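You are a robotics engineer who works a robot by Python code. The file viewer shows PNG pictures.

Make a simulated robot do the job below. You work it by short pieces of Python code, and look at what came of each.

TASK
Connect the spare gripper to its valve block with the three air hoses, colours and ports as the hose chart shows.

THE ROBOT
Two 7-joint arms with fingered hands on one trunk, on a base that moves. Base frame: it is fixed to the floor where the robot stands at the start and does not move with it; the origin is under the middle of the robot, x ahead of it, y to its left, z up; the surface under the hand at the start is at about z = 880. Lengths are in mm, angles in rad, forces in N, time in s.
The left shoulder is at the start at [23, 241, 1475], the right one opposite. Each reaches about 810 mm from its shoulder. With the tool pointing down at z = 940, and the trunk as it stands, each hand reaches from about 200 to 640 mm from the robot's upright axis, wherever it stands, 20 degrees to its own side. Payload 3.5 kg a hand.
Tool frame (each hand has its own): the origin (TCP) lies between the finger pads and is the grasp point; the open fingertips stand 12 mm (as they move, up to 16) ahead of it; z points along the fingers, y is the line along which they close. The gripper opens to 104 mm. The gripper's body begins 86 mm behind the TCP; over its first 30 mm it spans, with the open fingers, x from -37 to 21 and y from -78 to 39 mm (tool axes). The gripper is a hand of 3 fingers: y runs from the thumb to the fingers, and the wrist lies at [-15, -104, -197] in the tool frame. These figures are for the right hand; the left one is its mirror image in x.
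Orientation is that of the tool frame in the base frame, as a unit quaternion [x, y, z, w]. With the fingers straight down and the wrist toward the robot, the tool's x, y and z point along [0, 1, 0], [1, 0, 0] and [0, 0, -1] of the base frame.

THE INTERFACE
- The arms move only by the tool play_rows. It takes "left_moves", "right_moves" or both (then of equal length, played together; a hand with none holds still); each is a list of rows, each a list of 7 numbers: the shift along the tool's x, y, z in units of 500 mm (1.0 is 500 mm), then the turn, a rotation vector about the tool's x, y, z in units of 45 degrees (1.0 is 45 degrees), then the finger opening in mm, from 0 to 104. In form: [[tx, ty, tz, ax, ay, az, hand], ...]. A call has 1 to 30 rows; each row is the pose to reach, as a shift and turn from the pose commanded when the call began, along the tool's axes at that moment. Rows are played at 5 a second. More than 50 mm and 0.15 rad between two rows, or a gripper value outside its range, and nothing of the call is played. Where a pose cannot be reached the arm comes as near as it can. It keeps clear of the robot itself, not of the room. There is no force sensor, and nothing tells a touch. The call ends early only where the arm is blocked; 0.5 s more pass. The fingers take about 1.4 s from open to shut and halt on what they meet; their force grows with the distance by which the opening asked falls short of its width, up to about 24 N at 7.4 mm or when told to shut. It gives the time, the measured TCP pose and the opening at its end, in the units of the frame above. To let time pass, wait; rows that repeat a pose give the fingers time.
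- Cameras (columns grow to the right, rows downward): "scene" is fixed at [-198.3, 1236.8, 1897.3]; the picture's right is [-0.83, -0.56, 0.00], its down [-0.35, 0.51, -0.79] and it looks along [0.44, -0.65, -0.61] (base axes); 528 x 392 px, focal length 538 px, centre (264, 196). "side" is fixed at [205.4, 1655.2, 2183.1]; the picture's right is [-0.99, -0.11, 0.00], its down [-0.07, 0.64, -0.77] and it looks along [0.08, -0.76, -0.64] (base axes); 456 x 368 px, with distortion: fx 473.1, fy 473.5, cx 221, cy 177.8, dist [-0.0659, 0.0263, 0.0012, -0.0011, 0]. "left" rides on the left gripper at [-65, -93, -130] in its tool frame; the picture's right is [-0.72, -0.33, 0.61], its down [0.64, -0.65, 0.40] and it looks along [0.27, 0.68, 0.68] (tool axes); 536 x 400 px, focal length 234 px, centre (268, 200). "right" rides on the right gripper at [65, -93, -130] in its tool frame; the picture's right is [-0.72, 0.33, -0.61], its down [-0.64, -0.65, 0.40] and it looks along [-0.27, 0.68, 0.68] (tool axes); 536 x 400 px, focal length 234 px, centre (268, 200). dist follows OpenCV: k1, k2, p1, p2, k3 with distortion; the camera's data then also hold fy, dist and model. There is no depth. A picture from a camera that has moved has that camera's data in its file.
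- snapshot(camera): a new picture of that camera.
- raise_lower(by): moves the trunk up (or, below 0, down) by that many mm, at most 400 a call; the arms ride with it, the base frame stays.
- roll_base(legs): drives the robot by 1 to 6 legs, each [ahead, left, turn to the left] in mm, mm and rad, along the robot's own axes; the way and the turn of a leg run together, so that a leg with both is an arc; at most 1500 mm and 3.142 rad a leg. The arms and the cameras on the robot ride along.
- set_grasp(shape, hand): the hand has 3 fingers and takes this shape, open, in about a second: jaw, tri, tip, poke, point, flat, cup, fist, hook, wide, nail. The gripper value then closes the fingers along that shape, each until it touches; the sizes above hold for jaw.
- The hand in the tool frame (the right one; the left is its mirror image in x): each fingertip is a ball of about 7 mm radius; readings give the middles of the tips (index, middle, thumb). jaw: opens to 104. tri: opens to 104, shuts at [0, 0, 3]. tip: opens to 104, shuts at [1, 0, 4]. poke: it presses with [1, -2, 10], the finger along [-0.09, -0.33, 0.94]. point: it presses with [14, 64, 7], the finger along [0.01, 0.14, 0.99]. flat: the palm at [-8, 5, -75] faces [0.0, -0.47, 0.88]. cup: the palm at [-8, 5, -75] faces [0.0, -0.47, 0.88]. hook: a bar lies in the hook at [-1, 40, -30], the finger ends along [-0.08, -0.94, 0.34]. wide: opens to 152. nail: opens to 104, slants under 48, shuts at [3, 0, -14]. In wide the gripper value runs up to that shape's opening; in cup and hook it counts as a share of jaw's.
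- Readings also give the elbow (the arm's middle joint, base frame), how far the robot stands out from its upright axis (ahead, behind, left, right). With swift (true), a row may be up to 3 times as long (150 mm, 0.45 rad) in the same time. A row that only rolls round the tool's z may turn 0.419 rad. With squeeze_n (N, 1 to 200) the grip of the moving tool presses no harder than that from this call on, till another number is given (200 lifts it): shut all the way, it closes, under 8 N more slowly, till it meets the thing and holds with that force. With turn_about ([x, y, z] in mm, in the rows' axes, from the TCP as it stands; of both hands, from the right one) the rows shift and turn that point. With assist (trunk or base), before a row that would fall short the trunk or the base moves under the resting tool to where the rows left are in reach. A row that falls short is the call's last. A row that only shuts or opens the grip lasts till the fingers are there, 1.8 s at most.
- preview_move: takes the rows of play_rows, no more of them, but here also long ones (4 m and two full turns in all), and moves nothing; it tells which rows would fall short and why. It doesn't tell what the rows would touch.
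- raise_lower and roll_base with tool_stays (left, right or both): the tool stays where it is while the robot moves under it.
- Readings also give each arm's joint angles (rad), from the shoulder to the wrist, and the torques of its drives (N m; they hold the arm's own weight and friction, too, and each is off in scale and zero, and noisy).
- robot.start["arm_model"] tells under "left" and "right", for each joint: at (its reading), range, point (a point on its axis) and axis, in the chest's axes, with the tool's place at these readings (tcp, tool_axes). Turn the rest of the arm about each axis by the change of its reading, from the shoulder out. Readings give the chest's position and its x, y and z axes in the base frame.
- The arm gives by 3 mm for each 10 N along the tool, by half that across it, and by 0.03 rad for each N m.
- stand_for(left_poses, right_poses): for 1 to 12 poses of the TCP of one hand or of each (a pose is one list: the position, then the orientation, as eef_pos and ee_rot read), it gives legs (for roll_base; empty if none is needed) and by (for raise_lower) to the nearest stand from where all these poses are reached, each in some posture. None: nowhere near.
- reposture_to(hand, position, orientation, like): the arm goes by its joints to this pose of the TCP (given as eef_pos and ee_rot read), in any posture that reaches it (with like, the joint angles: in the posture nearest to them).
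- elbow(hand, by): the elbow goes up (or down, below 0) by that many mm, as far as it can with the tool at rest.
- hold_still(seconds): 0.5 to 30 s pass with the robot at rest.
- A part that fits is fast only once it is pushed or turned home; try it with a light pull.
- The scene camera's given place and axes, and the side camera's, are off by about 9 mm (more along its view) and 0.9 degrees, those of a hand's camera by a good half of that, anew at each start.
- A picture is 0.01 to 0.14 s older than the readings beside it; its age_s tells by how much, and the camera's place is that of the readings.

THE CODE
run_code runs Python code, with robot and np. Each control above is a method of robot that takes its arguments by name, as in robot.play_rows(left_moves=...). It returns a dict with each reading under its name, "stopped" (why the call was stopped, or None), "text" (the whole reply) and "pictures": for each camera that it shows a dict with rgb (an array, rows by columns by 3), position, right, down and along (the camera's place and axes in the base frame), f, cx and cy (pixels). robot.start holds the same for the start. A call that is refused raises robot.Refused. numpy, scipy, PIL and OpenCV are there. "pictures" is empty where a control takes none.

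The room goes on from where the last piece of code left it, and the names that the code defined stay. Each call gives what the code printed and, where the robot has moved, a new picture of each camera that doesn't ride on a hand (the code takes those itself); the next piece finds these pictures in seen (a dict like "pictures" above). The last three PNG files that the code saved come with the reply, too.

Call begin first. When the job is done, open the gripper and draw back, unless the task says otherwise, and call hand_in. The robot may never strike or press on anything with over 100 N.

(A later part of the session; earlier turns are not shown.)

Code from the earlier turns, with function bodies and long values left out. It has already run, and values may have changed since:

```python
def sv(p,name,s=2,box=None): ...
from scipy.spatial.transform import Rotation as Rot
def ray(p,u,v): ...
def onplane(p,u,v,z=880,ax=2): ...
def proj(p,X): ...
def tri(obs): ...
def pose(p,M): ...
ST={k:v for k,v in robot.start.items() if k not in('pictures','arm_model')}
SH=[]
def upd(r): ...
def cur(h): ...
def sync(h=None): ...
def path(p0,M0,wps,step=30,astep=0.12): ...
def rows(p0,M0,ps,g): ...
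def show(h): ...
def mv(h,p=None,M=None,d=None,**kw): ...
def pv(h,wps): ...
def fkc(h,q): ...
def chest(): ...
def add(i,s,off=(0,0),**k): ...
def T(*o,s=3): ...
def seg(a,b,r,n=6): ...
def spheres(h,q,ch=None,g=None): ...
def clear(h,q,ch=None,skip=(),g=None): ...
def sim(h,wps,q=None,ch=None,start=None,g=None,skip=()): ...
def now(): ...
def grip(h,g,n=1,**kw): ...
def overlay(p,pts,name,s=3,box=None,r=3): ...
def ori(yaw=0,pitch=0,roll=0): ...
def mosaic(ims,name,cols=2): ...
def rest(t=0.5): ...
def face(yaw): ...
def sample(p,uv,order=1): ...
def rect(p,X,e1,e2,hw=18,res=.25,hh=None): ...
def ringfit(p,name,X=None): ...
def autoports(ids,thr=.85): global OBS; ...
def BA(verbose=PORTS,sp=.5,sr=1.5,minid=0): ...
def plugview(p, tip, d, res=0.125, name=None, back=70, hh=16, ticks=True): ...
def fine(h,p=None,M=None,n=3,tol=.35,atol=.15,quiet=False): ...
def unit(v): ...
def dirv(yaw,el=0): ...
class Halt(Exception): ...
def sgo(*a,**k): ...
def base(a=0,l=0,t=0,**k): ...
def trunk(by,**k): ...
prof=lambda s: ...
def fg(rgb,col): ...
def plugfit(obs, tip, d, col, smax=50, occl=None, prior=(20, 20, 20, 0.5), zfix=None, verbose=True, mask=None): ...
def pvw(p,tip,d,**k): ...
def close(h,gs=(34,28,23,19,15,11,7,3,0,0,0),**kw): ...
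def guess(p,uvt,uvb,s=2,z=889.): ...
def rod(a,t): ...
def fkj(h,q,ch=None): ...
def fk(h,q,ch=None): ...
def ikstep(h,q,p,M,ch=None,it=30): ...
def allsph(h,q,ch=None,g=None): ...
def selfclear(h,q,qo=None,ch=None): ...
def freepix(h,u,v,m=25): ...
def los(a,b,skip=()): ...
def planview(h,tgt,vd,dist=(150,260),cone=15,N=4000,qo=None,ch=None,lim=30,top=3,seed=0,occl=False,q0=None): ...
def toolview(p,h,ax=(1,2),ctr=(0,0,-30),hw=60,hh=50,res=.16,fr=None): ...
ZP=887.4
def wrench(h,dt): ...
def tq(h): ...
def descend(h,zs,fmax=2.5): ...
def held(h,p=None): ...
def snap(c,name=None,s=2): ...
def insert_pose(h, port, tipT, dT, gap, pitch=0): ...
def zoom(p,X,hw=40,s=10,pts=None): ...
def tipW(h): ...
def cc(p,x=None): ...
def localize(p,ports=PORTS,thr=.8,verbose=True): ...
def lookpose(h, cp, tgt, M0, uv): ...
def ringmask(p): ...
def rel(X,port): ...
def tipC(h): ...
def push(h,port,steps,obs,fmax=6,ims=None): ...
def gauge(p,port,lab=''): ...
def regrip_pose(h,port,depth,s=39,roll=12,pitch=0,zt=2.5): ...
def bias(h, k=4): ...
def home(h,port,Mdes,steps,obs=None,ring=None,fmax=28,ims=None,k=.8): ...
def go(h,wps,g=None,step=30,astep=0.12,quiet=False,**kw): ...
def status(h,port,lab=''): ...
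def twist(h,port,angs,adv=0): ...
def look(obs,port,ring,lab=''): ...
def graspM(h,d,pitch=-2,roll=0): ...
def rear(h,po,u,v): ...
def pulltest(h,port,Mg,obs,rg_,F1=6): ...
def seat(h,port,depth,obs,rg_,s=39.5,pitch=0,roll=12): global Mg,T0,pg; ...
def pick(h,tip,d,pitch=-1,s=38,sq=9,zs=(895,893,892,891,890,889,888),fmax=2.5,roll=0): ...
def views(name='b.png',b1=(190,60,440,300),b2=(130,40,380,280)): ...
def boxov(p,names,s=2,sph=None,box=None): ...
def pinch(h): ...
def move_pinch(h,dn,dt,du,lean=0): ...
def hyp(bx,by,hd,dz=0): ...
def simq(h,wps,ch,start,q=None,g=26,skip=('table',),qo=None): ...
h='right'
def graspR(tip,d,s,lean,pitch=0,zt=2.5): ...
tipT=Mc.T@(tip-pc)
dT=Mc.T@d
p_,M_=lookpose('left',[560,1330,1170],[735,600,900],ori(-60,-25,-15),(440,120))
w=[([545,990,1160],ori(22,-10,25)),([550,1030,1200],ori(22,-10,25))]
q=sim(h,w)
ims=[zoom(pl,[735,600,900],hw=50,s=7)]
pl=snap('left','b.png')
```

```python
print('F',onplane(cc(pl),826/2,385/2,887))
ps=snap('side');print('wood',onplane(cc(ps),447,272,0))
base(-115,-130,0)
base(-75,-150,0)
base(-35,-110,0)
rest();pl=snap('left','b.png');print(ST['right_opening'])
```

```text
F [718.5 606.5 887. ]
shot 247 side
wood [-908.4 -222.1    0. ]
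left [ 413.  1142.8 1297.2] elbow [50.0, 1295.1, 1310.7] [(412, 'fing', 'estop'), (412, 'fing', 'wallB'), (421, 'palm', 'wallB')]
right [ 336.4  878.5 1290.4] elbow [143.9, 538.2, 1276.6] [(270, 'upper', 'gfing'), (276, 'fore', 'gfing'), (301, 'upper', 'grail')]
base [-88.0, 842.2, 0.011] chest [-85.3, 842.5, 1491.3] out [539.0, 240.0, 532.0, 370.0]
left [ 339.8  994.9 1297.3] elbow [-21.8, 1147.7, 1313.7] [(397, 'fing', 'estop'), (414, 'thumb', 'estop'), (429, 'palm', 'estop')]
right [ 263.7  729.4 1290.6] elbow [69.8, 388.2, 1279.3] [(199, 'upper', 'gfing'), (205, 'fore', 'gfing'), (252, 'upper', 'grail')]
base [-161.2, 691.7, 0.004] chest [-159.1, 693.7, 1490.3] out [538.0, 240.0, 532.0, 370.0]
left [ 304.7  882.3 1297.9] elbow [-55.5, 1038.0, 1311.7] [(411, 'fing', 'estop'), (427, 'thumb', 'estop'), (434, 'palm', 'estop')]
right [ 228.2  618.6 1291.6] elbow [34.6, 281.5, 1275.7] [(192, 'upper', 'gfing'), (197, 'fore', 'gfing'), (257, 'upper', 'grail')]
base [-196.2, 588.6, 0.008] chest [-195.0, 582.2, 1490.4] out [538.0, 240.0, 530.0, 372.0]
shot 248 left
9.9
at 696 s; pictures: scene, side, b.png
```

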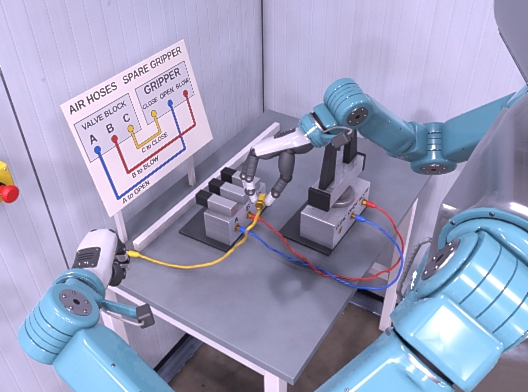

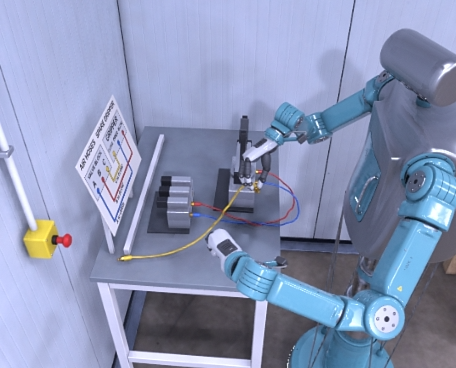

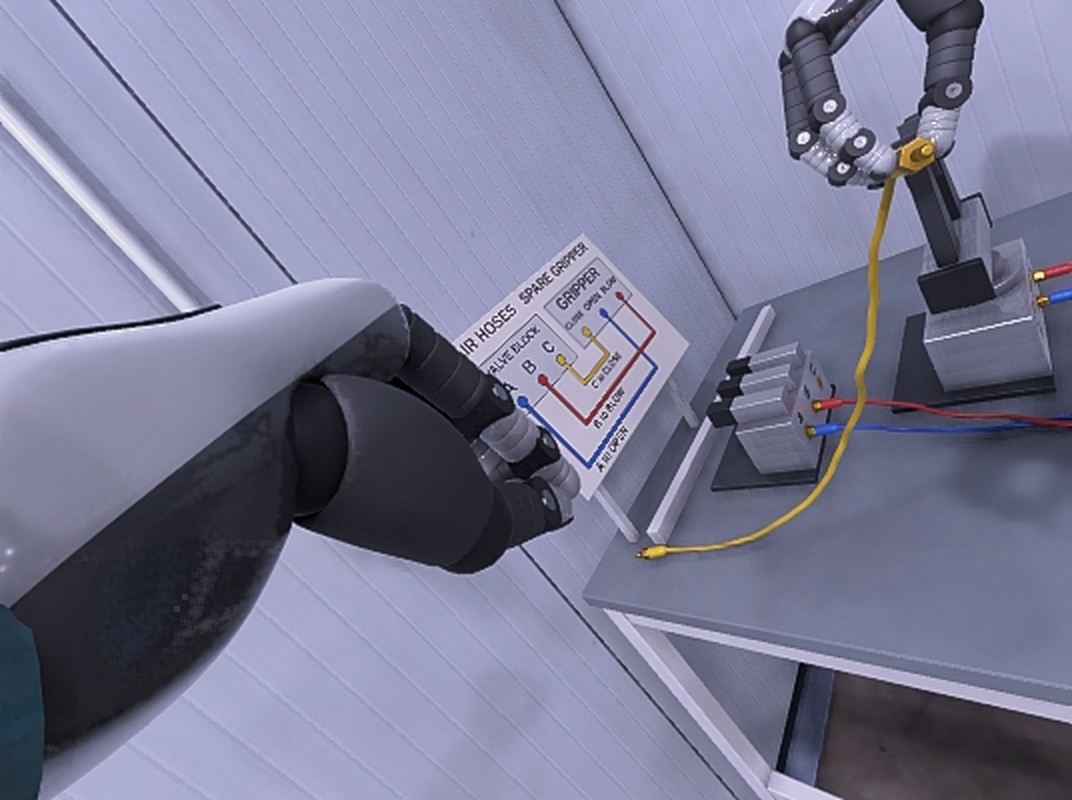

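```python
print('F',onplane(cc(pl),637/2,556/2,887))
pr=snap('right');tipT,dT=plugfit([(pr,cur('right'))] if False else [(pr,None)],cur(h)[0]+cur(h)[1]@tipT,cur(h)[1]@dT,'yellow',occl=24,prior=(1,1,1,.05),verbose=False)
pc,Mc=cur(h);tipT=Mc.T@(tipT-pc);dT=Mc.T@dT;print(tipT,dT.round(3).tolist())
w=[([215,590,1280],ori(-20,-8,18)),([200,540,1280],ori(-60,-5,16)),([190,500,1280],ori(-89,-5,16))]
q1=sim(h,w);print(selfclear(h,q1))
for bx,by,hd,dz in[(-250,560,0,-145),(-230,620,0,-145),(-280,520,0,-145),(-220,650,-20,-145),(-250,560,0,-60),(-300,600,0,-100)]:
    ch,st=hyp(bx,by,hd,dz)
    b=np.array(ST['robot x, y, heading']);R=Rot.from_euler('z',np.radians(hd)-b[2]).as_matrix()
    s0=(R@(np.array(w[-1][0])-np.r_[b[:2],0])+np.array([bx,by,dz]),R@w[-1][1])
    for gap in(130,-14):
        P_,M_=insert_pose(h,'CL',tipT,dT,gap,pitch=0)
        r=simq(h,[(P_,M_)],ch,s0,q=q1,g=10)
        print((bx,by,hd,dz),gap,P_.round(),r[0].round(2).tolist(),*r[1:])
```

```text
F [699.9 603.4 887. ]
shot 249 right
[30.9 -3.6  9.9] [0.963, -0.005, 0.271]
sim right ikerr 0.235 q [0.2, -0.4, -0.6, 1.98, -1.28, -2.01, 1.45] elbow [ -99.   475.5 1228.4] [(194, 'upper', 'gfing'), (200, 'fore', 'gfing'), (213, 'fing', 'gfing'), (228, 'thumb', 'gfing'), (236, 'palm', 'gfing')]
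(270, -99)
(-250, 560, 0, -145) 130 [ 72. 243. 931.] [-0.22, -0.1, -0.06, 2.15, -0.76, -1.62, 1.5] 0.0 [(143, 'cam', 'grail'), (147, 'fing', 'gbody'), (150, 'cam', 'gbody')] (2, np.float64(0.3)) (374, -18) [-269.  346. 1047.]
(-250, 560, 0, -145) -14 [216. 246. 931.] [0.25, -0.13, 0.01, 1.63, -0.77, -1.57, 1.53] 0.0 [(4, 'fing', 'gbody'), (9, 'thumb', 'gbody'), (33, 'cam', 'grail')] (2, np.float64(0.27)) (373, -12) [-128.  352. 1062.]
(-230, 620, 0, -145) 130 [ 72. 243. 931.] [-0.28, -0.04, 0.12, 2.21, -0.6, -1.55, 1.41] 0.0 [(143, 'cam', 'grail'), (147, 'fing', 'gbody'), (150, 'cam', 'gbody')] (4, np.float64(0.3)) (377, 5) [-267.  382. 1048.]
(-230, 620, 0, -145) -14 [216. 246. 931.] [0.2, -0.05, 0.13, 1.72, -0.67, -1.52, 1.41] 0.0 [(4, 'fing', 'gbody'), (9, 'thumb', 'gbody'), (33, 'cam', 'grail')] (2, np.float64(0.35)) (377, 5) [-124.  386. 1055.]
(-280, 520, 0, -145) 130 [ 72. 243. 931.] [-0.12, -0.15, -0.15, 2.03, -0.84, -1.66, 1.56] 0.0 [(143, 'cam', 'grail'), (147, 'fing', 'gbody'), (150, 'cam', 'gbody')] (2, np.float64(0.25)) (371, -36) [-268.  324. 1046.]
(-280, 520, 0, -145) -14 [216. 246. 931.] [0.36, -0.17, -0.05, 1.46, -0.81, -1.58, 1.62] 0.0 [(4, 'fing', 'gbody'), (9, 'thumb', 'gbody'), (33, 'cam', 'grail')] (2, np.float64(0.23)) (370, -15) [-130.  327. 1076.]
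(-220, 650, -20, -145) 130 [ 72. 243. 931.] [-0.01, -0.04, -0.09, 1.96, -0.59, -1.49, 1.29] 0.0 [(143, 'cam', 'grail'), (147, 'fing', 'gbody'), (150, 'cam', 'gbody')] (2, np.float64(0.36)) (377, -2) [-258.  418. 1043.]
(-220, 650, -20, -145) -14 [216. 246. 931.] [0.44, -0.14, -0.12, 1.34, -0.65, -1.4, 1.44] 0.0 [(4, 'fing', 'gbody'), (9, 'thumb', 'gbody'), (33, 'cam', 'grail')] (2, np.float64(0.27)) (372, 0) [-127.  401. 1086.]
(-250, 560, 0, -60) 130 [ 72. 243. 931.] [-0.25, -0.03, -0.08, 1.87, -0.72, -1.42, 1.74] 0.0 [(143, 'cam', 'grail'), (147, 'fing', 'gbody'), (150, 'cam', 'gbody')] (2, np.float64(0.37)) (377, 0) [-277.  326. 1131.]
(-250, 560, 0, -60) -14 [216. 246. 931.] [0.24, -0.08, -0.02, 1.34, -0.74, -1.37, 1.75] 0.0 [(4, 'fing', 'gbody'), (9, 'thumb', 'gbody'), (33, 'cam', 'grail')] (2, np.float64(0.32)) (376, -2) [-132.  337. 1144.]
(-300, 600, 0, -100) 130 [ 72. 243. 931.] [-0.08, -0.04, 0.06, 1.87, -0.66, -1.47, 1.54] 0.0 [(143, 'cam', 'grail'), (147, 'fing', 'gbody'), (150, 'cam', 'gbody')] (2, np.float64(0.36)) (377, 3) [-276.  364. 1087.]
(-300, 600, 0, -100) -14 [216. 246. 931.] [0.41, -0.04, 0.07, 1.24, -0.7, -1.37, 1.63] 0.0 [(4, 'fing', 'gbody'), (9, 'thumb', 'gbody'), (33, 'cam', 'grail')] (2, np.float64(0.36)) (377, 22) [-133.  364. 1125.]
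at 696 s; pictures: none, as the robot has not moved
```

```python
base(-110,35,0)
b=np.array(ST['robot x, y, heading'])
w=[([b[0]+420,b[1]-60,1285],ori(-10,-8,20)),([b[0]+405,b[1]-170,1270],ori(-50,-5,17)),([b[0]+385,b[1]-270,1250],ori(-89,-5,16))]
q1=sim(h,w);print(selfclear(h,q1))
pv(h,w)
```

```text
left [ 194.1  917.5 1298.8] elbow [-168.2, 1071.9, 1312.5] [(463, 'thumb', 'table'), (464, 'fing', 'table'), (523, 'fing', 'estop')]
right [ 116.1  654.9 1292.2] elbow [-76.7, 314.9, 1276.5] [(303, 'upper', 'gfing'), (306, 'fore', 'gfing'), (345, 'upper', 'grail')]
base [-307.3, 616.3, 0.01] chest [-305.0, 617.7, 1490.8] out [537.0, 240.0, 532.0, 371.0]
sim right ikerr 0.057 q [1.64, 0.77, -1.87, 2.19, 1.1, -2.01, 3.0] elbow [ -46.6  188.5 1496.9] [(186, 'fing', 'gfing'), (197, 'thumb', 'gfing'), (226, 'palm', 'gfing'), (243, 'fing', 'grail'), (248, 'thumb', 'grail')]
(377, 140)
right hand would fall short: row 3 (row 3: joint 6, 7 at its end (1 is at the shoulder); short by 20.0 mm and 0.14 rad; the last pose is in reach with the trunk moved by -100.0 mm; with assist the robot looks for a place from which the rows are in reach)
right fingertips at the last pose, as now bent (base frame): [[86.0, 337.0, 1248.0], [69.0, 334.0, 1242.0], [78.0, 359.0, 1244.0]]
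at 698 s; pictures: scene, side
```

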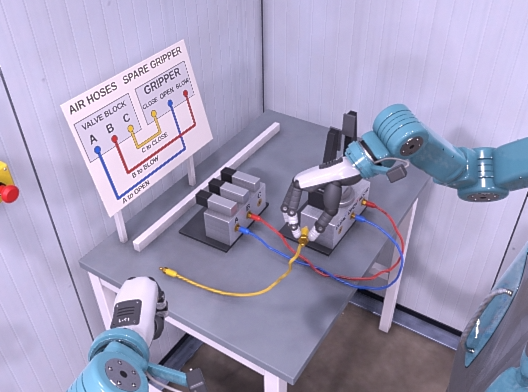

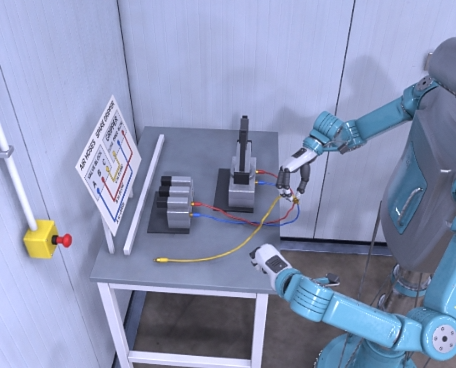

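```python
for z,dx,dy in[(1130,385,-270),(1080,385,-300),(1050,330,-320),(1130,330,-330),(1080,466,-350)]:
    w=[([b[0]+420,b[1]-80,1230],ori(-5,-8,20)),([b[0]+(420+dx)/2,b[1]+dy*.7,z+50],ori(-45,-5,17)),([b[0]+dx,b[1]+dy,z],ori(-89,0,16))]
    print(z,dx,dy);q1=sim(h,w);print(selfclear(h,q1));pv(h,w)
```

```text
1130 385 -270
sim right ikerr 0.0 q [0.11, 0.11, -0.33, 2.07, -0.63, -2.01, 1.67] elbow [-226.4  353.9 1194.1] [(183, 'fing', 'grail'), (192, 'thumb', 'grail'), (195, 'fing', 'gfing'), (207, 'thumb', 'gfing'), (208, 'palm', 'gfing')]
(377, 32)
every row is in reach
right fingertips at the last pose, as now bent (base frame): [[86.0, 337.0, 1127.0], [69.0, 335.0, 1121.0], [78.0, 360.0, 1125.0]]
1080 385 -300
sim right ikerr 0.0 q [0.09, 0.33, -0.41, 1.97, -0.38, -1.91, 1.93] elbow [-233.6  290.  1205. ] [(165, 'fing', 'grail'), (173, 'thumb', 'grail'), (174, 'fing', 'gbody'), (180, 'thumb', 'gbody'), (184, 'fing', 'gfing')]
(377, 81)
every row is in reach
right fingertips at the last pose, as now bent (base frame): [[86.0, 307.0, 1077.0], [69.0, 305.0, 1071.0], [78.0, 330.0, 1075.0]]
1050 330 -320
sim right ikerr 0.0 q [-0.13, 0.4, -0.38, 2.06, -0.39, -1.82, 2.01] elbow [-293.8  268.5 1208.2] [(181, 'fing', 'table'), (182, 'thumb', 'table'), (199, 'fing', 'grail'), (202, 'fing', 'gbody'), (212, 'thumb', 'gbody')]
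(377, 72)
every row is in reach
right fingertips at the last pose, as now bent (base frame): [[31.0, 287.0, 1047.0], [14.0, 285.0, 1041.0], [23.0, 310.0, 1045.0]]
1130 330 -330
sim right ikerr 0.0 q [-0.09, 0.32, -0.23, 2.28, -0.45, -2.01, 1.72] elbow [-282.6  288.5 1201.1] [(210, 'fing', 'gfing'), (217, 'fing', 'grail'), (224, 'palm', 'gfing'), (228, 'thumb', 'grail'), (234, 'thumb', 'gfing')]
(377, 72)
every row is in reach
right fingertips at the last pose, as now bent (base frame): [[31.0, 277.0, 1127.0], [14.0, 275.0, 1121.0], [23.0, 300.0, 1125.0]]
1080 466 -350
sim right ikerr 0.0 q [0.3, 0.36, -0.35, 1.66, -0.27, -1.75, 1.87] elbow [-174.2  280.3 1225.4] [(83, 'fing', 'grail'), (88, 'thumb', 'grail'), (94, 'fing', 'gfing'), (102, 'thumb', 'gfing'), (111, 'palm', 'gfing')]
(377, 95)
every row is in reach
right fingertips at the last pose, as now bent (base frame): [[167.0, 257.0, 1077.0], [150.0, 255.0, 1071.0], [159.0, 280.0, 1075.0]]
at 698 s; pictures: scene, side
```

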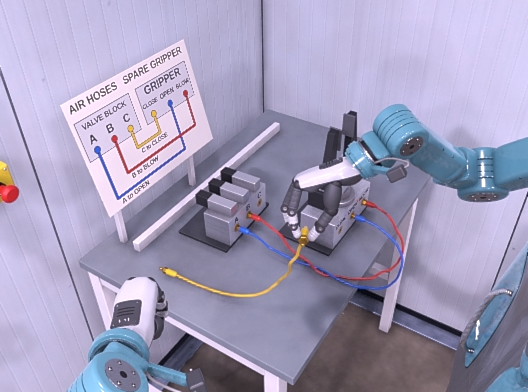

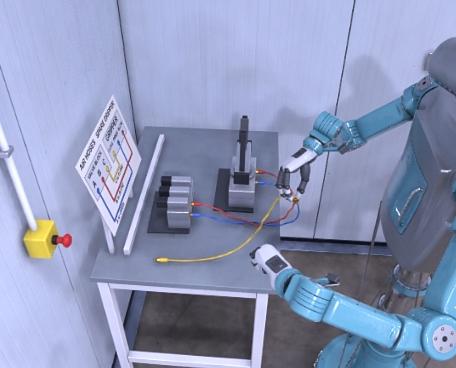

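```python
r=upd(robot.raise_lower(by=140,tool_stays='right'));sync();now()
b=np.array(ST['robot x, y, heading'])
w1=[([b[0]+415,b[1]-80,1290],ori(-5,-8,20)),([b[0]+400,b[1]-190,1280],ori(-45,-5,17))]
w2=[([b[0]+380,b[1]-280,1250],ori(-89,0,16))]
pv(h,w1+w2)
sgo(h,w1,step=15,astep=.06,n=8);rest()
ims=[overlay(snap('scene'),[],None,s=2.5,box=(110,120,430,380)),overlay(snap('side'),[],None,s=3.2,box=(100,120,340,320))]
mosaic(ims,'a.png',2);print(ST['right_opening'])
```

```text
left [ 194.8  917.7 1437.7] elbow [-160.3, 1063.1, 1443.9] [(551, 'fing', 'estop'), (565, 'thumb', 'estop'), (588, 'thumb', 'table')]
right [ 117.9  654.5 1291.1] elbow [-137.1, 302.1, 1375.5] [(360, 'fore', 'gfing'), (365, 'wrist', 'gfing'), (385, 'palm', 'gfing')]
base [-307.6, 616.5, 0.01] chest [-308.2, 616.7, 1630.0] out [538.0, 240.0, 524.0, 385.0]
every row is in reach
right fingertips at the last pose, as now bent (base frame): [[80.0, 326.0, 1249.0], [63.0, 326.0, 1243.0], [73.0, 350.0, 1247.0]]
right t 707.0 pos [  91.9  426.8 1279.8] err [-0.5  0.3 -0.2] rot err deg [ 0.1 -0.1  0. ] open 8.7 elbow [-244.4, 298.2, 1339.7] q [0.06, 0.32, -0.53, 2.22, -0.36, -1.68, 1.37]
  clear [(238, 'fing', 'gfing'), (253, 'thumb', 'gfing'), (260, 'palm', 'gfing'), (288, 'fing', 'grail')]
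shot 250 scene
shot 251 side
8.7
at 708 s; pictures: scene, side, a.png
```

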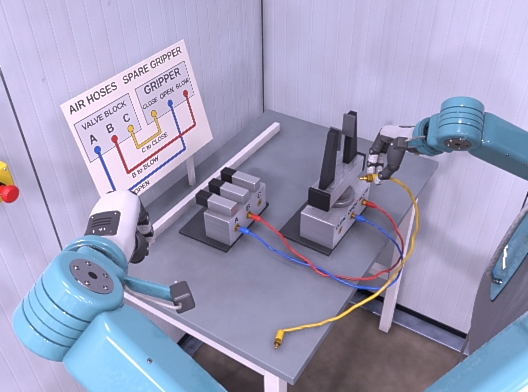

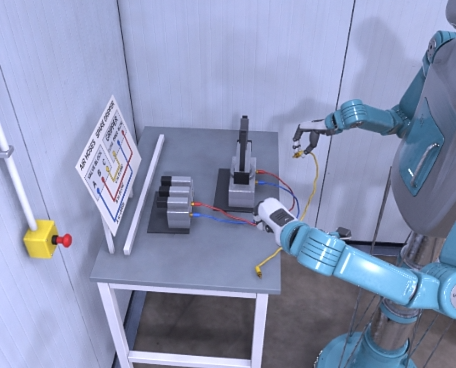

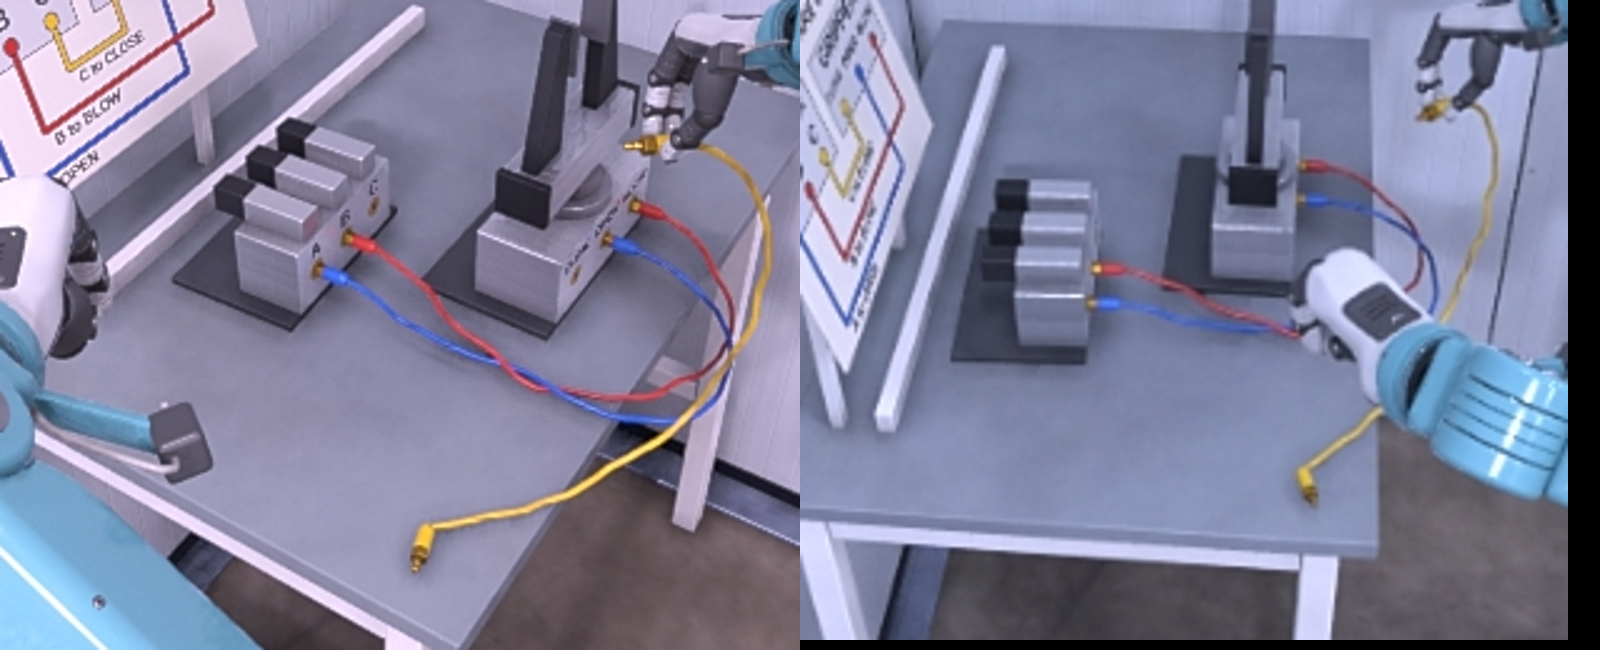

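```python
def Fview(lab=''):
    a=snap('scene');s=snap('side')
    return [overlay(a,[],None,s=2.2,box=(110,130,450,392)),overlay(s,[],None,s=2.9,box=(100,120,360,320))]
pr=snap('right');held(h,pr).save('b.png')
ps=SH[250];print('F',onplane(cc(ps),277,347,887),onplane(cc(ps),281,332,887))
w=[([130,410,1275],ori(-65,-3,16))]
pv(h,w)
sgo(h,w,step=6,astep=.03,n=15);rest(1)
mosaic(Fview(),'a.png',2);print(ST['right_opening'])
```

```text
shot 252 right
8.7 [[6.3, 10.3, 2.9], [-10.6, 10.7, 3.9], [0.0, -13.4, 3.1]]
F [189.8 624.4 887. ] [204.3 585.4 887. ]
every row is in reach
right fingertips at the last pose, as now bent (base frame): [[140.0, 403.0, 1273.0], [126.0, 396.0, 1268.0], [125.0, 423.0, 1271.0]]
right t 710.4 pos [ 130.   410.1 1274.9] err [ 0.   0.1 -0.1] rot err deg [ 0.1 -0.2 -0.1] open 9.3 elbow [-198.2, 347.8, 1340.4] q [0.21, 0.15, -0.49, 1.97, -0.5, -1.83, 1.52]
  clear [(201, 'fing', 'gfing'), (215, 'thumb', 'gfing'), (230, 'palm', 'gfing'), (261, 'fing', 'grail')]
shot 253 scene
shot 254 side
9.3
at 711 s; pictures: scene, side, b.png, a.png
```

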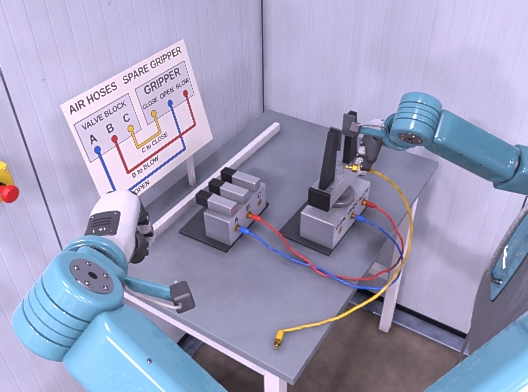

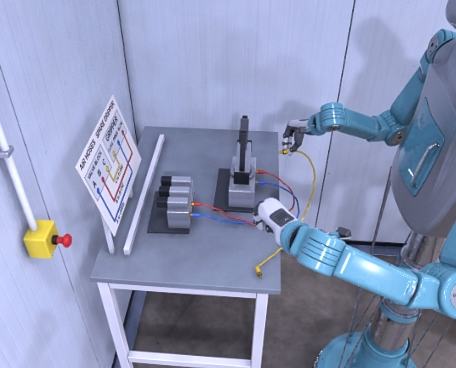

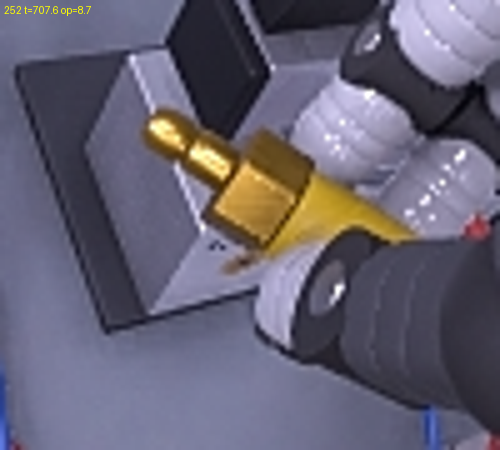

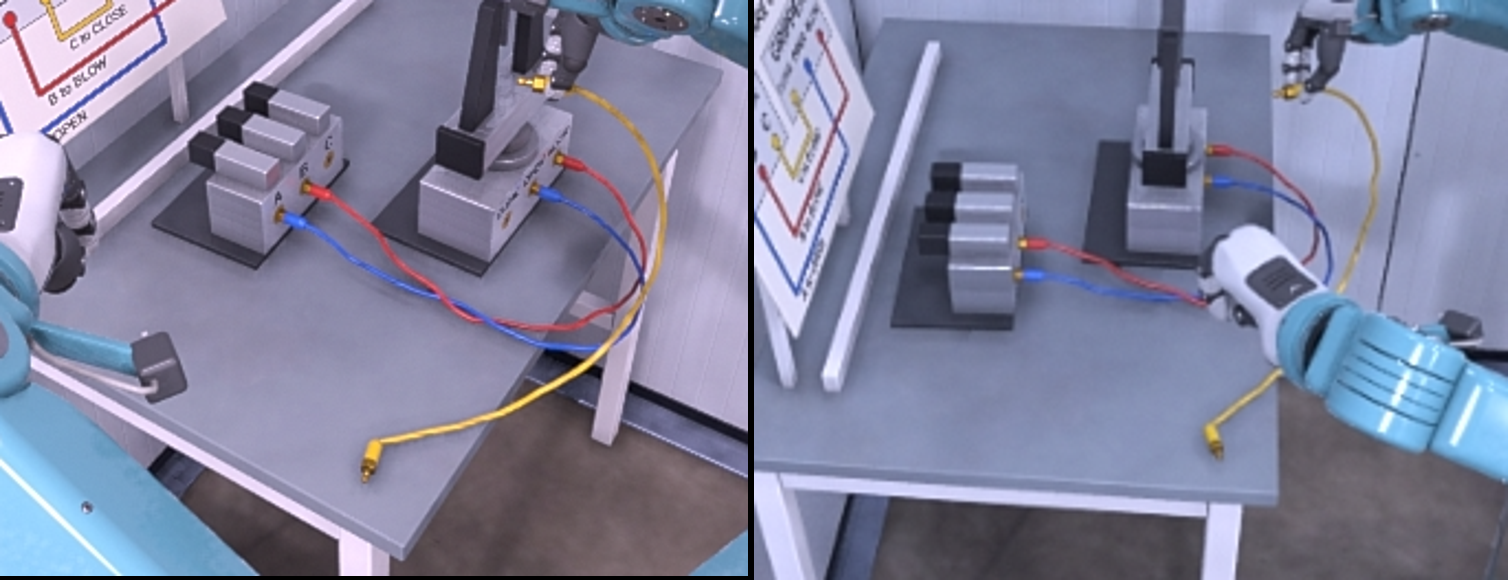

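```python
pl=snap('left','b.png')
a=SH[253];s=SH[254]
mosaic([overlay(a,[],None,s=12,box=(255,310,315,360)),overlay(s,[],None,s=12,box=(235,240,295,290))],'a.png',2)
```

```text
shot 255 left
at 711 s; pictures: b.png, a.png
```

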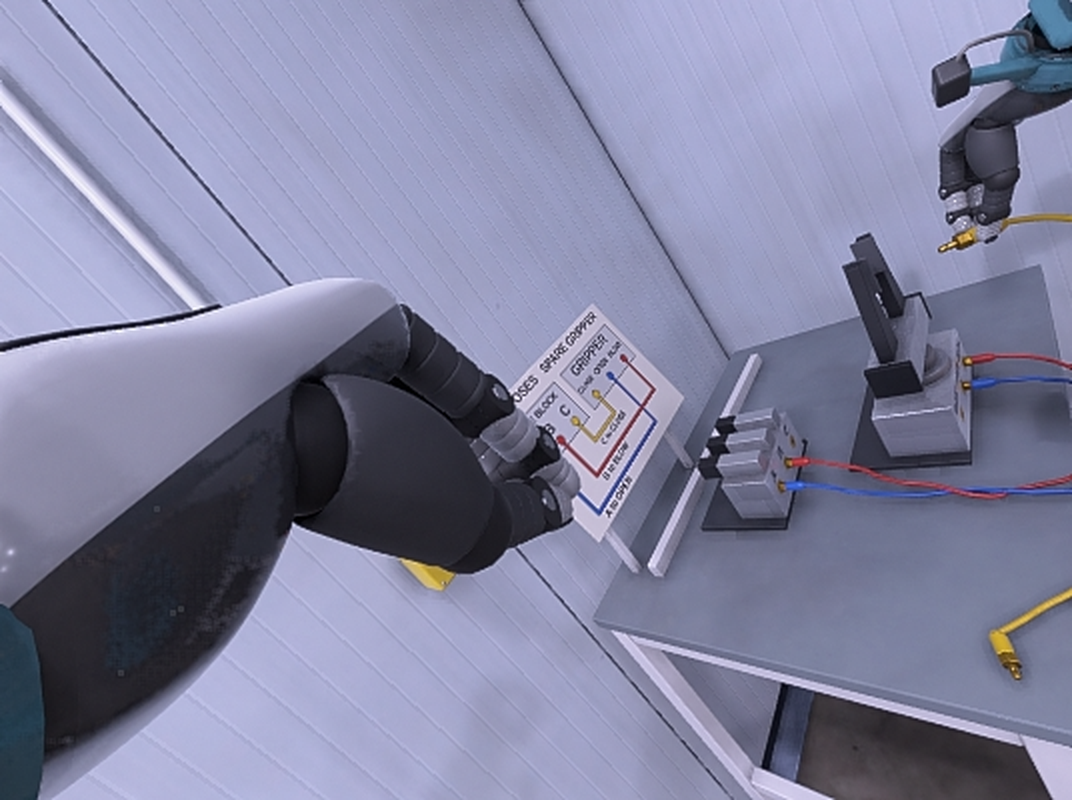

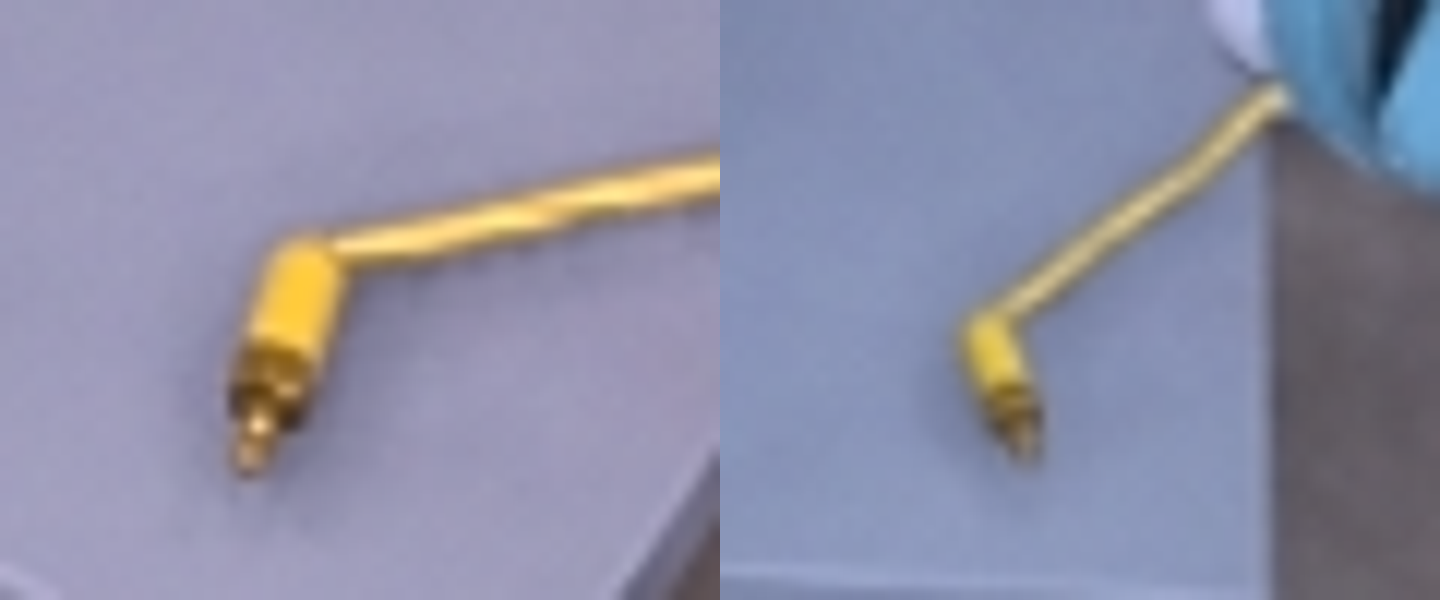

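```python
w=[([135,335,1235],ori(-89,0,16))]
pv(h,w)
sgo(h,w,step=6,astep=.03,n=15);rest(1)
ims=Fview()
r=upd(robot.roll_base(legs=[[40,-70,0]],tool_stays='right'));sync();now()
mv(h,d=[0,-45,0],step=6,quiet=True)
trunk(-90);rest(1)
ims+=Fview();mosaic(ims,'a.png',2);print(ST['right_opening'])
```

```text
every row is in reach
right fingertips at the last pose, as now bent (base frame): [[142.0, 325.0, 1233.0], [125.0, 325.0, 1228.0], [135.0, 348.0, 1232.0]]
right t 714.8 pos [ 136.3  334.6 1234.4] err [ 1.3 -0.4 -0.6] rot err deg [-0.  -0.2  0. ] open 9.3 elbow [-192.0, 351.6, 1342.3] q [0.23, 0.11, -0.3, 1.77, -0.55, -1.84, 1.75]
  clear [(139, 'fing', 'gfing'), (152, 'thumb', 'gfing'), (177, 'palm', 'gfing'), (201, 'fing', 'grail')]
shot 256 scene
shot 257 side
left [ 235.1  848.1 1438.5] elbow [-120.7, 991.7, 1443.0] [(509, 'fing', 'estop'), (523, 'thumb', 'estop'), (546, 'palm', 'estop')]
right [ 134.8  335.5 1234.4] elbow [-174.0, 316.4, 1334.2] [(140, 'fing', 'gfing'), (152, 'thumb', 'gfing'), (178, 'palm', 'gfing')]
base [-261.4, 547.5, 0.002] chest [-266.8, 547.4, 1630.6] out [538.0, 240.0, 523.0, 302.0]
left [ 234.2  848.7 1349.3] elbow [-125.9, 990.0, 1353.7] [(479, 'thumb', 'table'), (483, 'fing', 'table'), (486, 'fing', 'estop')]
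right [ 134.4  290.7 1145.6] elbow [-183.0, 290.3, 1246.7] [(122, 'fing', 'gfing'), (132, 'fing', 'grail'), (132, 'thumb', 'gfing')]
base [-261.5, 547.7, 0.002] chest [-266.5, 548.1, 1542.2] out [538.0, 240.0, 522.0, 316.0]
shot 258 scene
shot 259 side
8.7
at 723 s; pictures: scene, side, a.png
```

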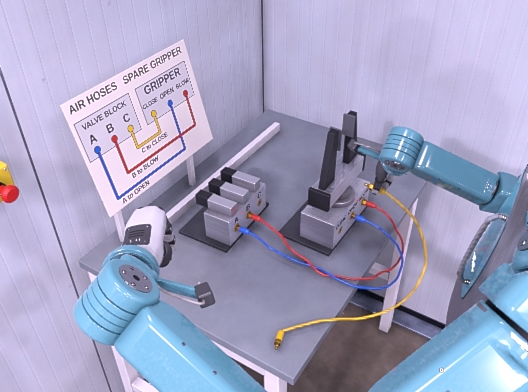

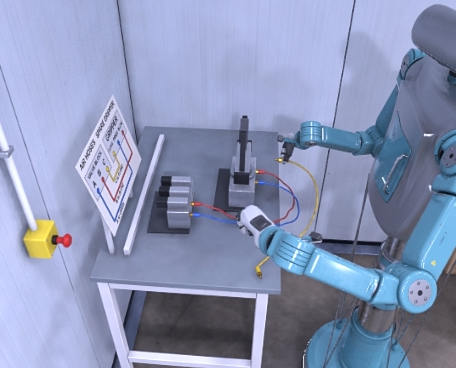

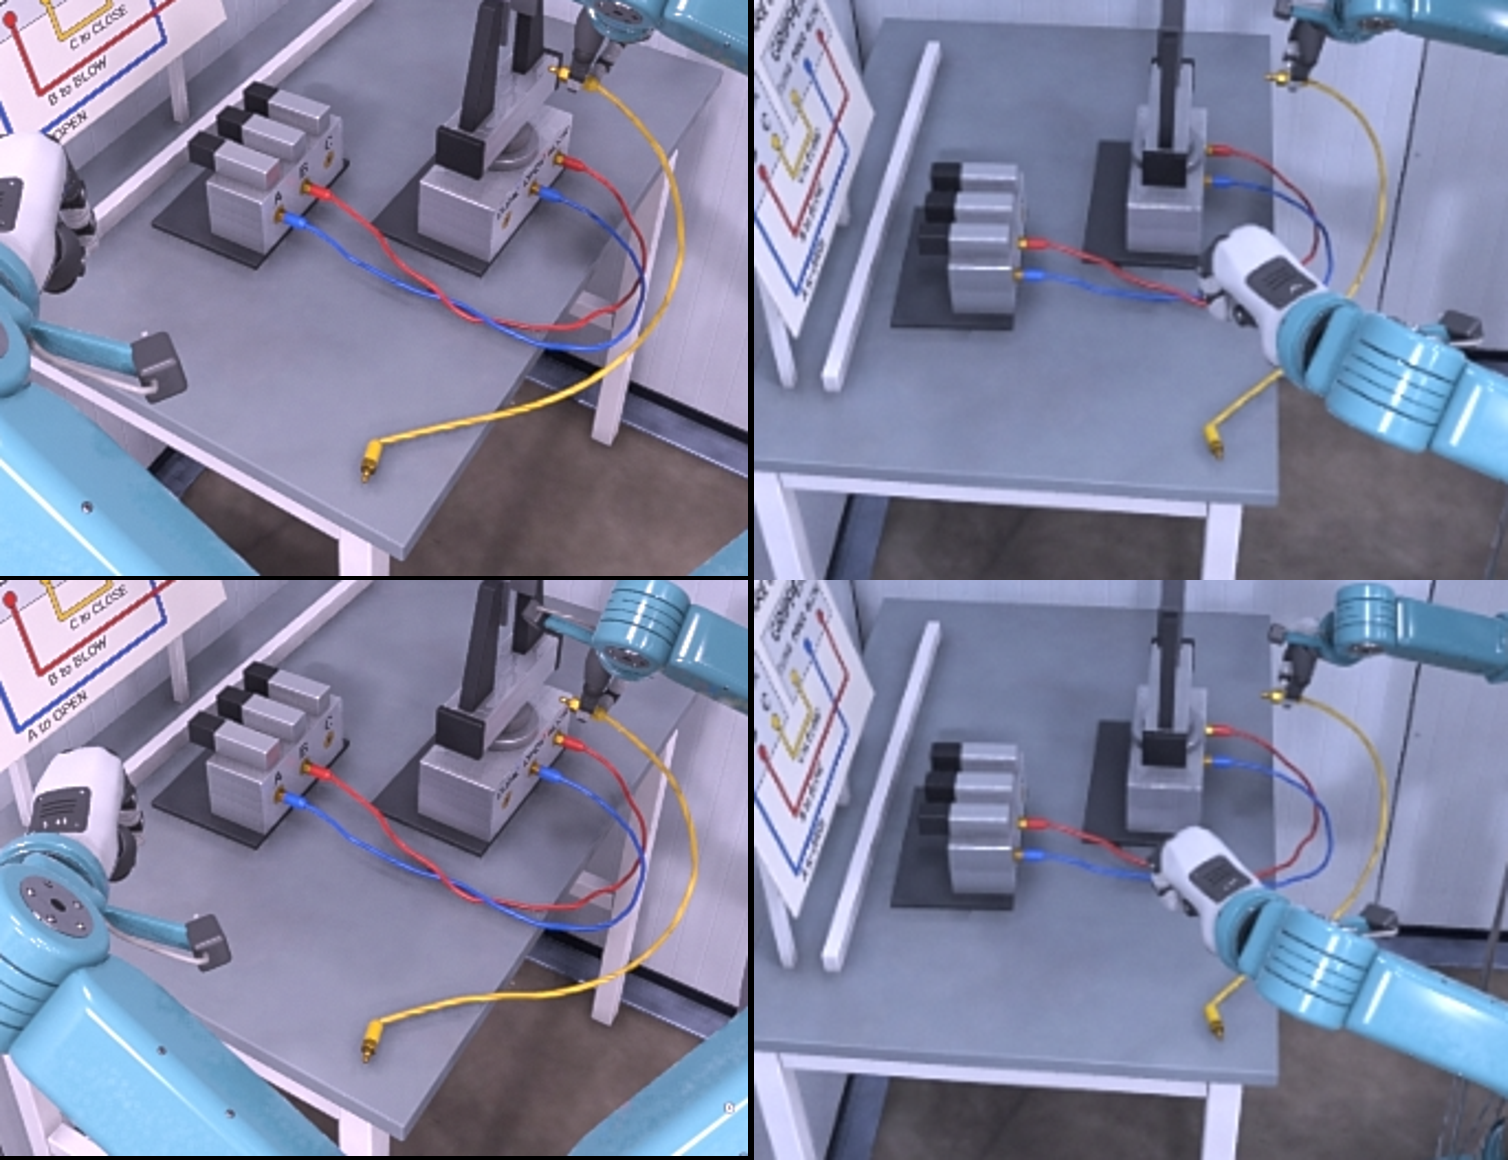

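```python
Ftip=np.array([189,626,ZP]);Fd=dirv(112)
Mg=graspM('left',Fd,-1,0);G=Ftip-36*Fd
for bx,by,dz in[(-261,548,-140),(-240,530,-140),(-230,500,-140),(-230,520,-170),(-261,548,-190)]:
    ch,st=hyp(bx,by,0,dz)
    print((bx,by,dz))
    r=simq('left',[([bx+470,by+250,1130+dz+140],ori(-10,-10,0)),([G[0],G[1]+20,960],Mg),([G[0],G[1],892],Mg)],ch,st['left'])
    print('  L',r[0].round(2).tolist(),*r[1:])
    r2=simq('right',[([135,280,1060],ori(-89,0,16))],ch,st['right'],qo=r[0])
    print('  R',r2[0].round(2).tolist(),*r2[1:])
```

```text
(-261, 548, -140)
  L [0.37, -0.1, -0.72, 1.16, -0.45, -1.23, 1.21] 0.0 [(207, 'cam', 'gbody'), (218, 'cam', 'grail'), (258, 'cam', 'gfing')] (2, np.float64(0.3)) (113, -14) [-119.  739. 1132.]
  R [0.17, 0.03, -0.28, 2.03, -0.69, -2.0, 1.57] 0.0 [(105, 'fing', 'grail'), (112, 'thumb', 'grail'), (115, 'fing', 'gbody')] (6, np.float64(0.0)) (152, 15) [-168.  307. 1109.]
(-240, 530, -140)
  L [0.29, -0.04, -0.71, 1.31, -0.45, -1.26, 1.18] 0.0 [(207, 'cam', 'gbody'), (218, 'cam', 'grail'), (258, 'cam', 'gfing')] (2, np.float64(0.36)) (126, -6) [-120.  740. 1120.]
  R [0.1, -0.04, -0.3, 2.09, -0.79, -2.0, 1.54] 0.0 [(105, 'fing', 'grail'), (112, 'thumb', 'grail'), (115, 'fing', 'gbody')] (6, np.float64(0.01)) (152, -7) [-167.  311. 1105.]
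(-230, 500, -140)
  L [0.23, 0.03, -0.68, 1.43, -0.43, -1.27, 1.13] 0.0 [(207, 'cam', 'gbody'), (218, 'cam', 'grail'), (258, 'cam', 'gfing')] (2, np.float64(0.43)) (153, 9) [-126.  733. 1113.]
  R [0.07, -0.12, -0.36, 2.09, -0.89, -2.0, 1.55] 0.0 [(105, 'fing', 'grail'), (112, 'thumb', 'grail'), (115, 'fing', 'gbody')] (6, np.float64(0.0)) (152, -32) [-166.  306. 1106.]
(-230, 520, -170)
  L [0.26, 0.02, -0.73, 1.49, -0.41, -1.38, 1.13] 0.0 [(207, 'cam', 'gbody'), (218, 'cam', 'grail'), (258, 'cam', 'gfing')] (2, np.float64(0.42)) (123, 5) [-117.  747. 1086.]
  R [0.1, -0.17, -0.27, 2.17, -0.95, -2.0, 1.38] 0.0 [(105, 'fing', 'grail'), (112, 'thumb', 'grail'), (115, 'fing', 'gbody')] (6, np.float64(0.0)) (149, -45) [-157.  339. 1080.]
(-261, 548, -190)
  L [0.39, -0.06, -0.74, 1.36, -0.38, -1.4, 1.14] 0.0 [(207, 'cam', 'gbody'), (218, 'cam', 'grail'), (258, 'cam', 'gfing')] (2, np.float64(0.34)) (91, -4) [-114.  751. 1083.]
  R [0.23, -0.15, -0.17, 2.11, -0.9, -2.0, 1.29] 0.0 [(105, 'fing', 'grail'), (112, 'thumb', 'grail'), (115, 'fing', 'gbody')] (6, np.float64(0.0)) (145, -26) [-151.  359. 1068.]
at 723 s; pictures: none, as the robot has not moved
```

```python
wl=[([220,760,1260],ori(-10,-12,0))]
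pv('left',wl);sgo('left',wl,lim=40)
trunk(-70)
ims=Fview()
r=upd(robot.roll_base(legs=[[15,-25,0]],tool_stays='right'));sync()
trunk(-70);rest(1)
ims+=Fview();mosaic(ims,'a.png',2);print(ST['right_opening'])
pv('left',[([G[0],G[1]+60,1030],ori(10,-5,0)),([G[0],G[1]+20,960],Mg),([G[0],G[1],892],Mg)])
```

```text
every row is in reach
left fingertips at the last pose, as now bent (base frame): [[223.0, 753.0, 1256.0], [224.0, 769.0, 1257.0], [218.0, 761.0, 1257.0]]
left t 725.2 pos [ 220.3  758.7 1259. ] err [ 0.3 -1.3 -1. ] rot err deg [-0.3  0.1  0.1] open 0.2 elbow [-130.5, 922.2, 1300.5] q [0.36, 0.5, -0.34, 2.06, 0.36, -1.35, 0.37]
  clear [(370, 'thumb', 'table'), (371, 'fing', 'table'), (445, 'palm', 'table'), (462, 'cam', 'table')]
left [ 220.5  759.5 1190.6] elbow [-127.7, 923.0, 1226.2] [(303, 'thumb', 'table'), (305, 'fing', 'table'), (378, 'palm', 'table')]
right [ 133.1  290.2 1075.9] elbow [-180.3, 286.5, 1172.5] [(106, 'fing', 'grail'), (112, 'thumb', 'grail'), (122, 'fing', 'gfing')]
base [-261.4, 547.7, 0.002] chest [-263.7, 548.7, 1470.5] out [528.0, 240.0, 444.0, 318.0]
shot 260 scene
shot 261 side
left [ 236.1  735.2 1120.4] elbow [-109.8, 899.5, 1155.2] [(229, 'thumb', 'table'), (230, 'fing', 'table'), (304, 'palm', 'table')]
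right [ 134.6  289.9 1005.3] elbow [-176.2, 277.9, 1101.8] [(89, 'fing', 'gbody'), (95, 'thumb', 'gbody'), (106, 'fing', 'grail')]
base [-250.9, 524.5, 0.004] chest [-243.7, 523.1, 1400.4] out [528.0, 240.0, 444.0, 308.0]
shot 262 scene
shot 263 side
8.3
every row is in reach
left fingertips at the last pose, as now bent (base frame): [[207.0, 588.0, 887.0], [199.0, 602.0, 888.0], [198.0, 592.0, 889.0]]
at 731 s; pictures: scene, side, a.png
```

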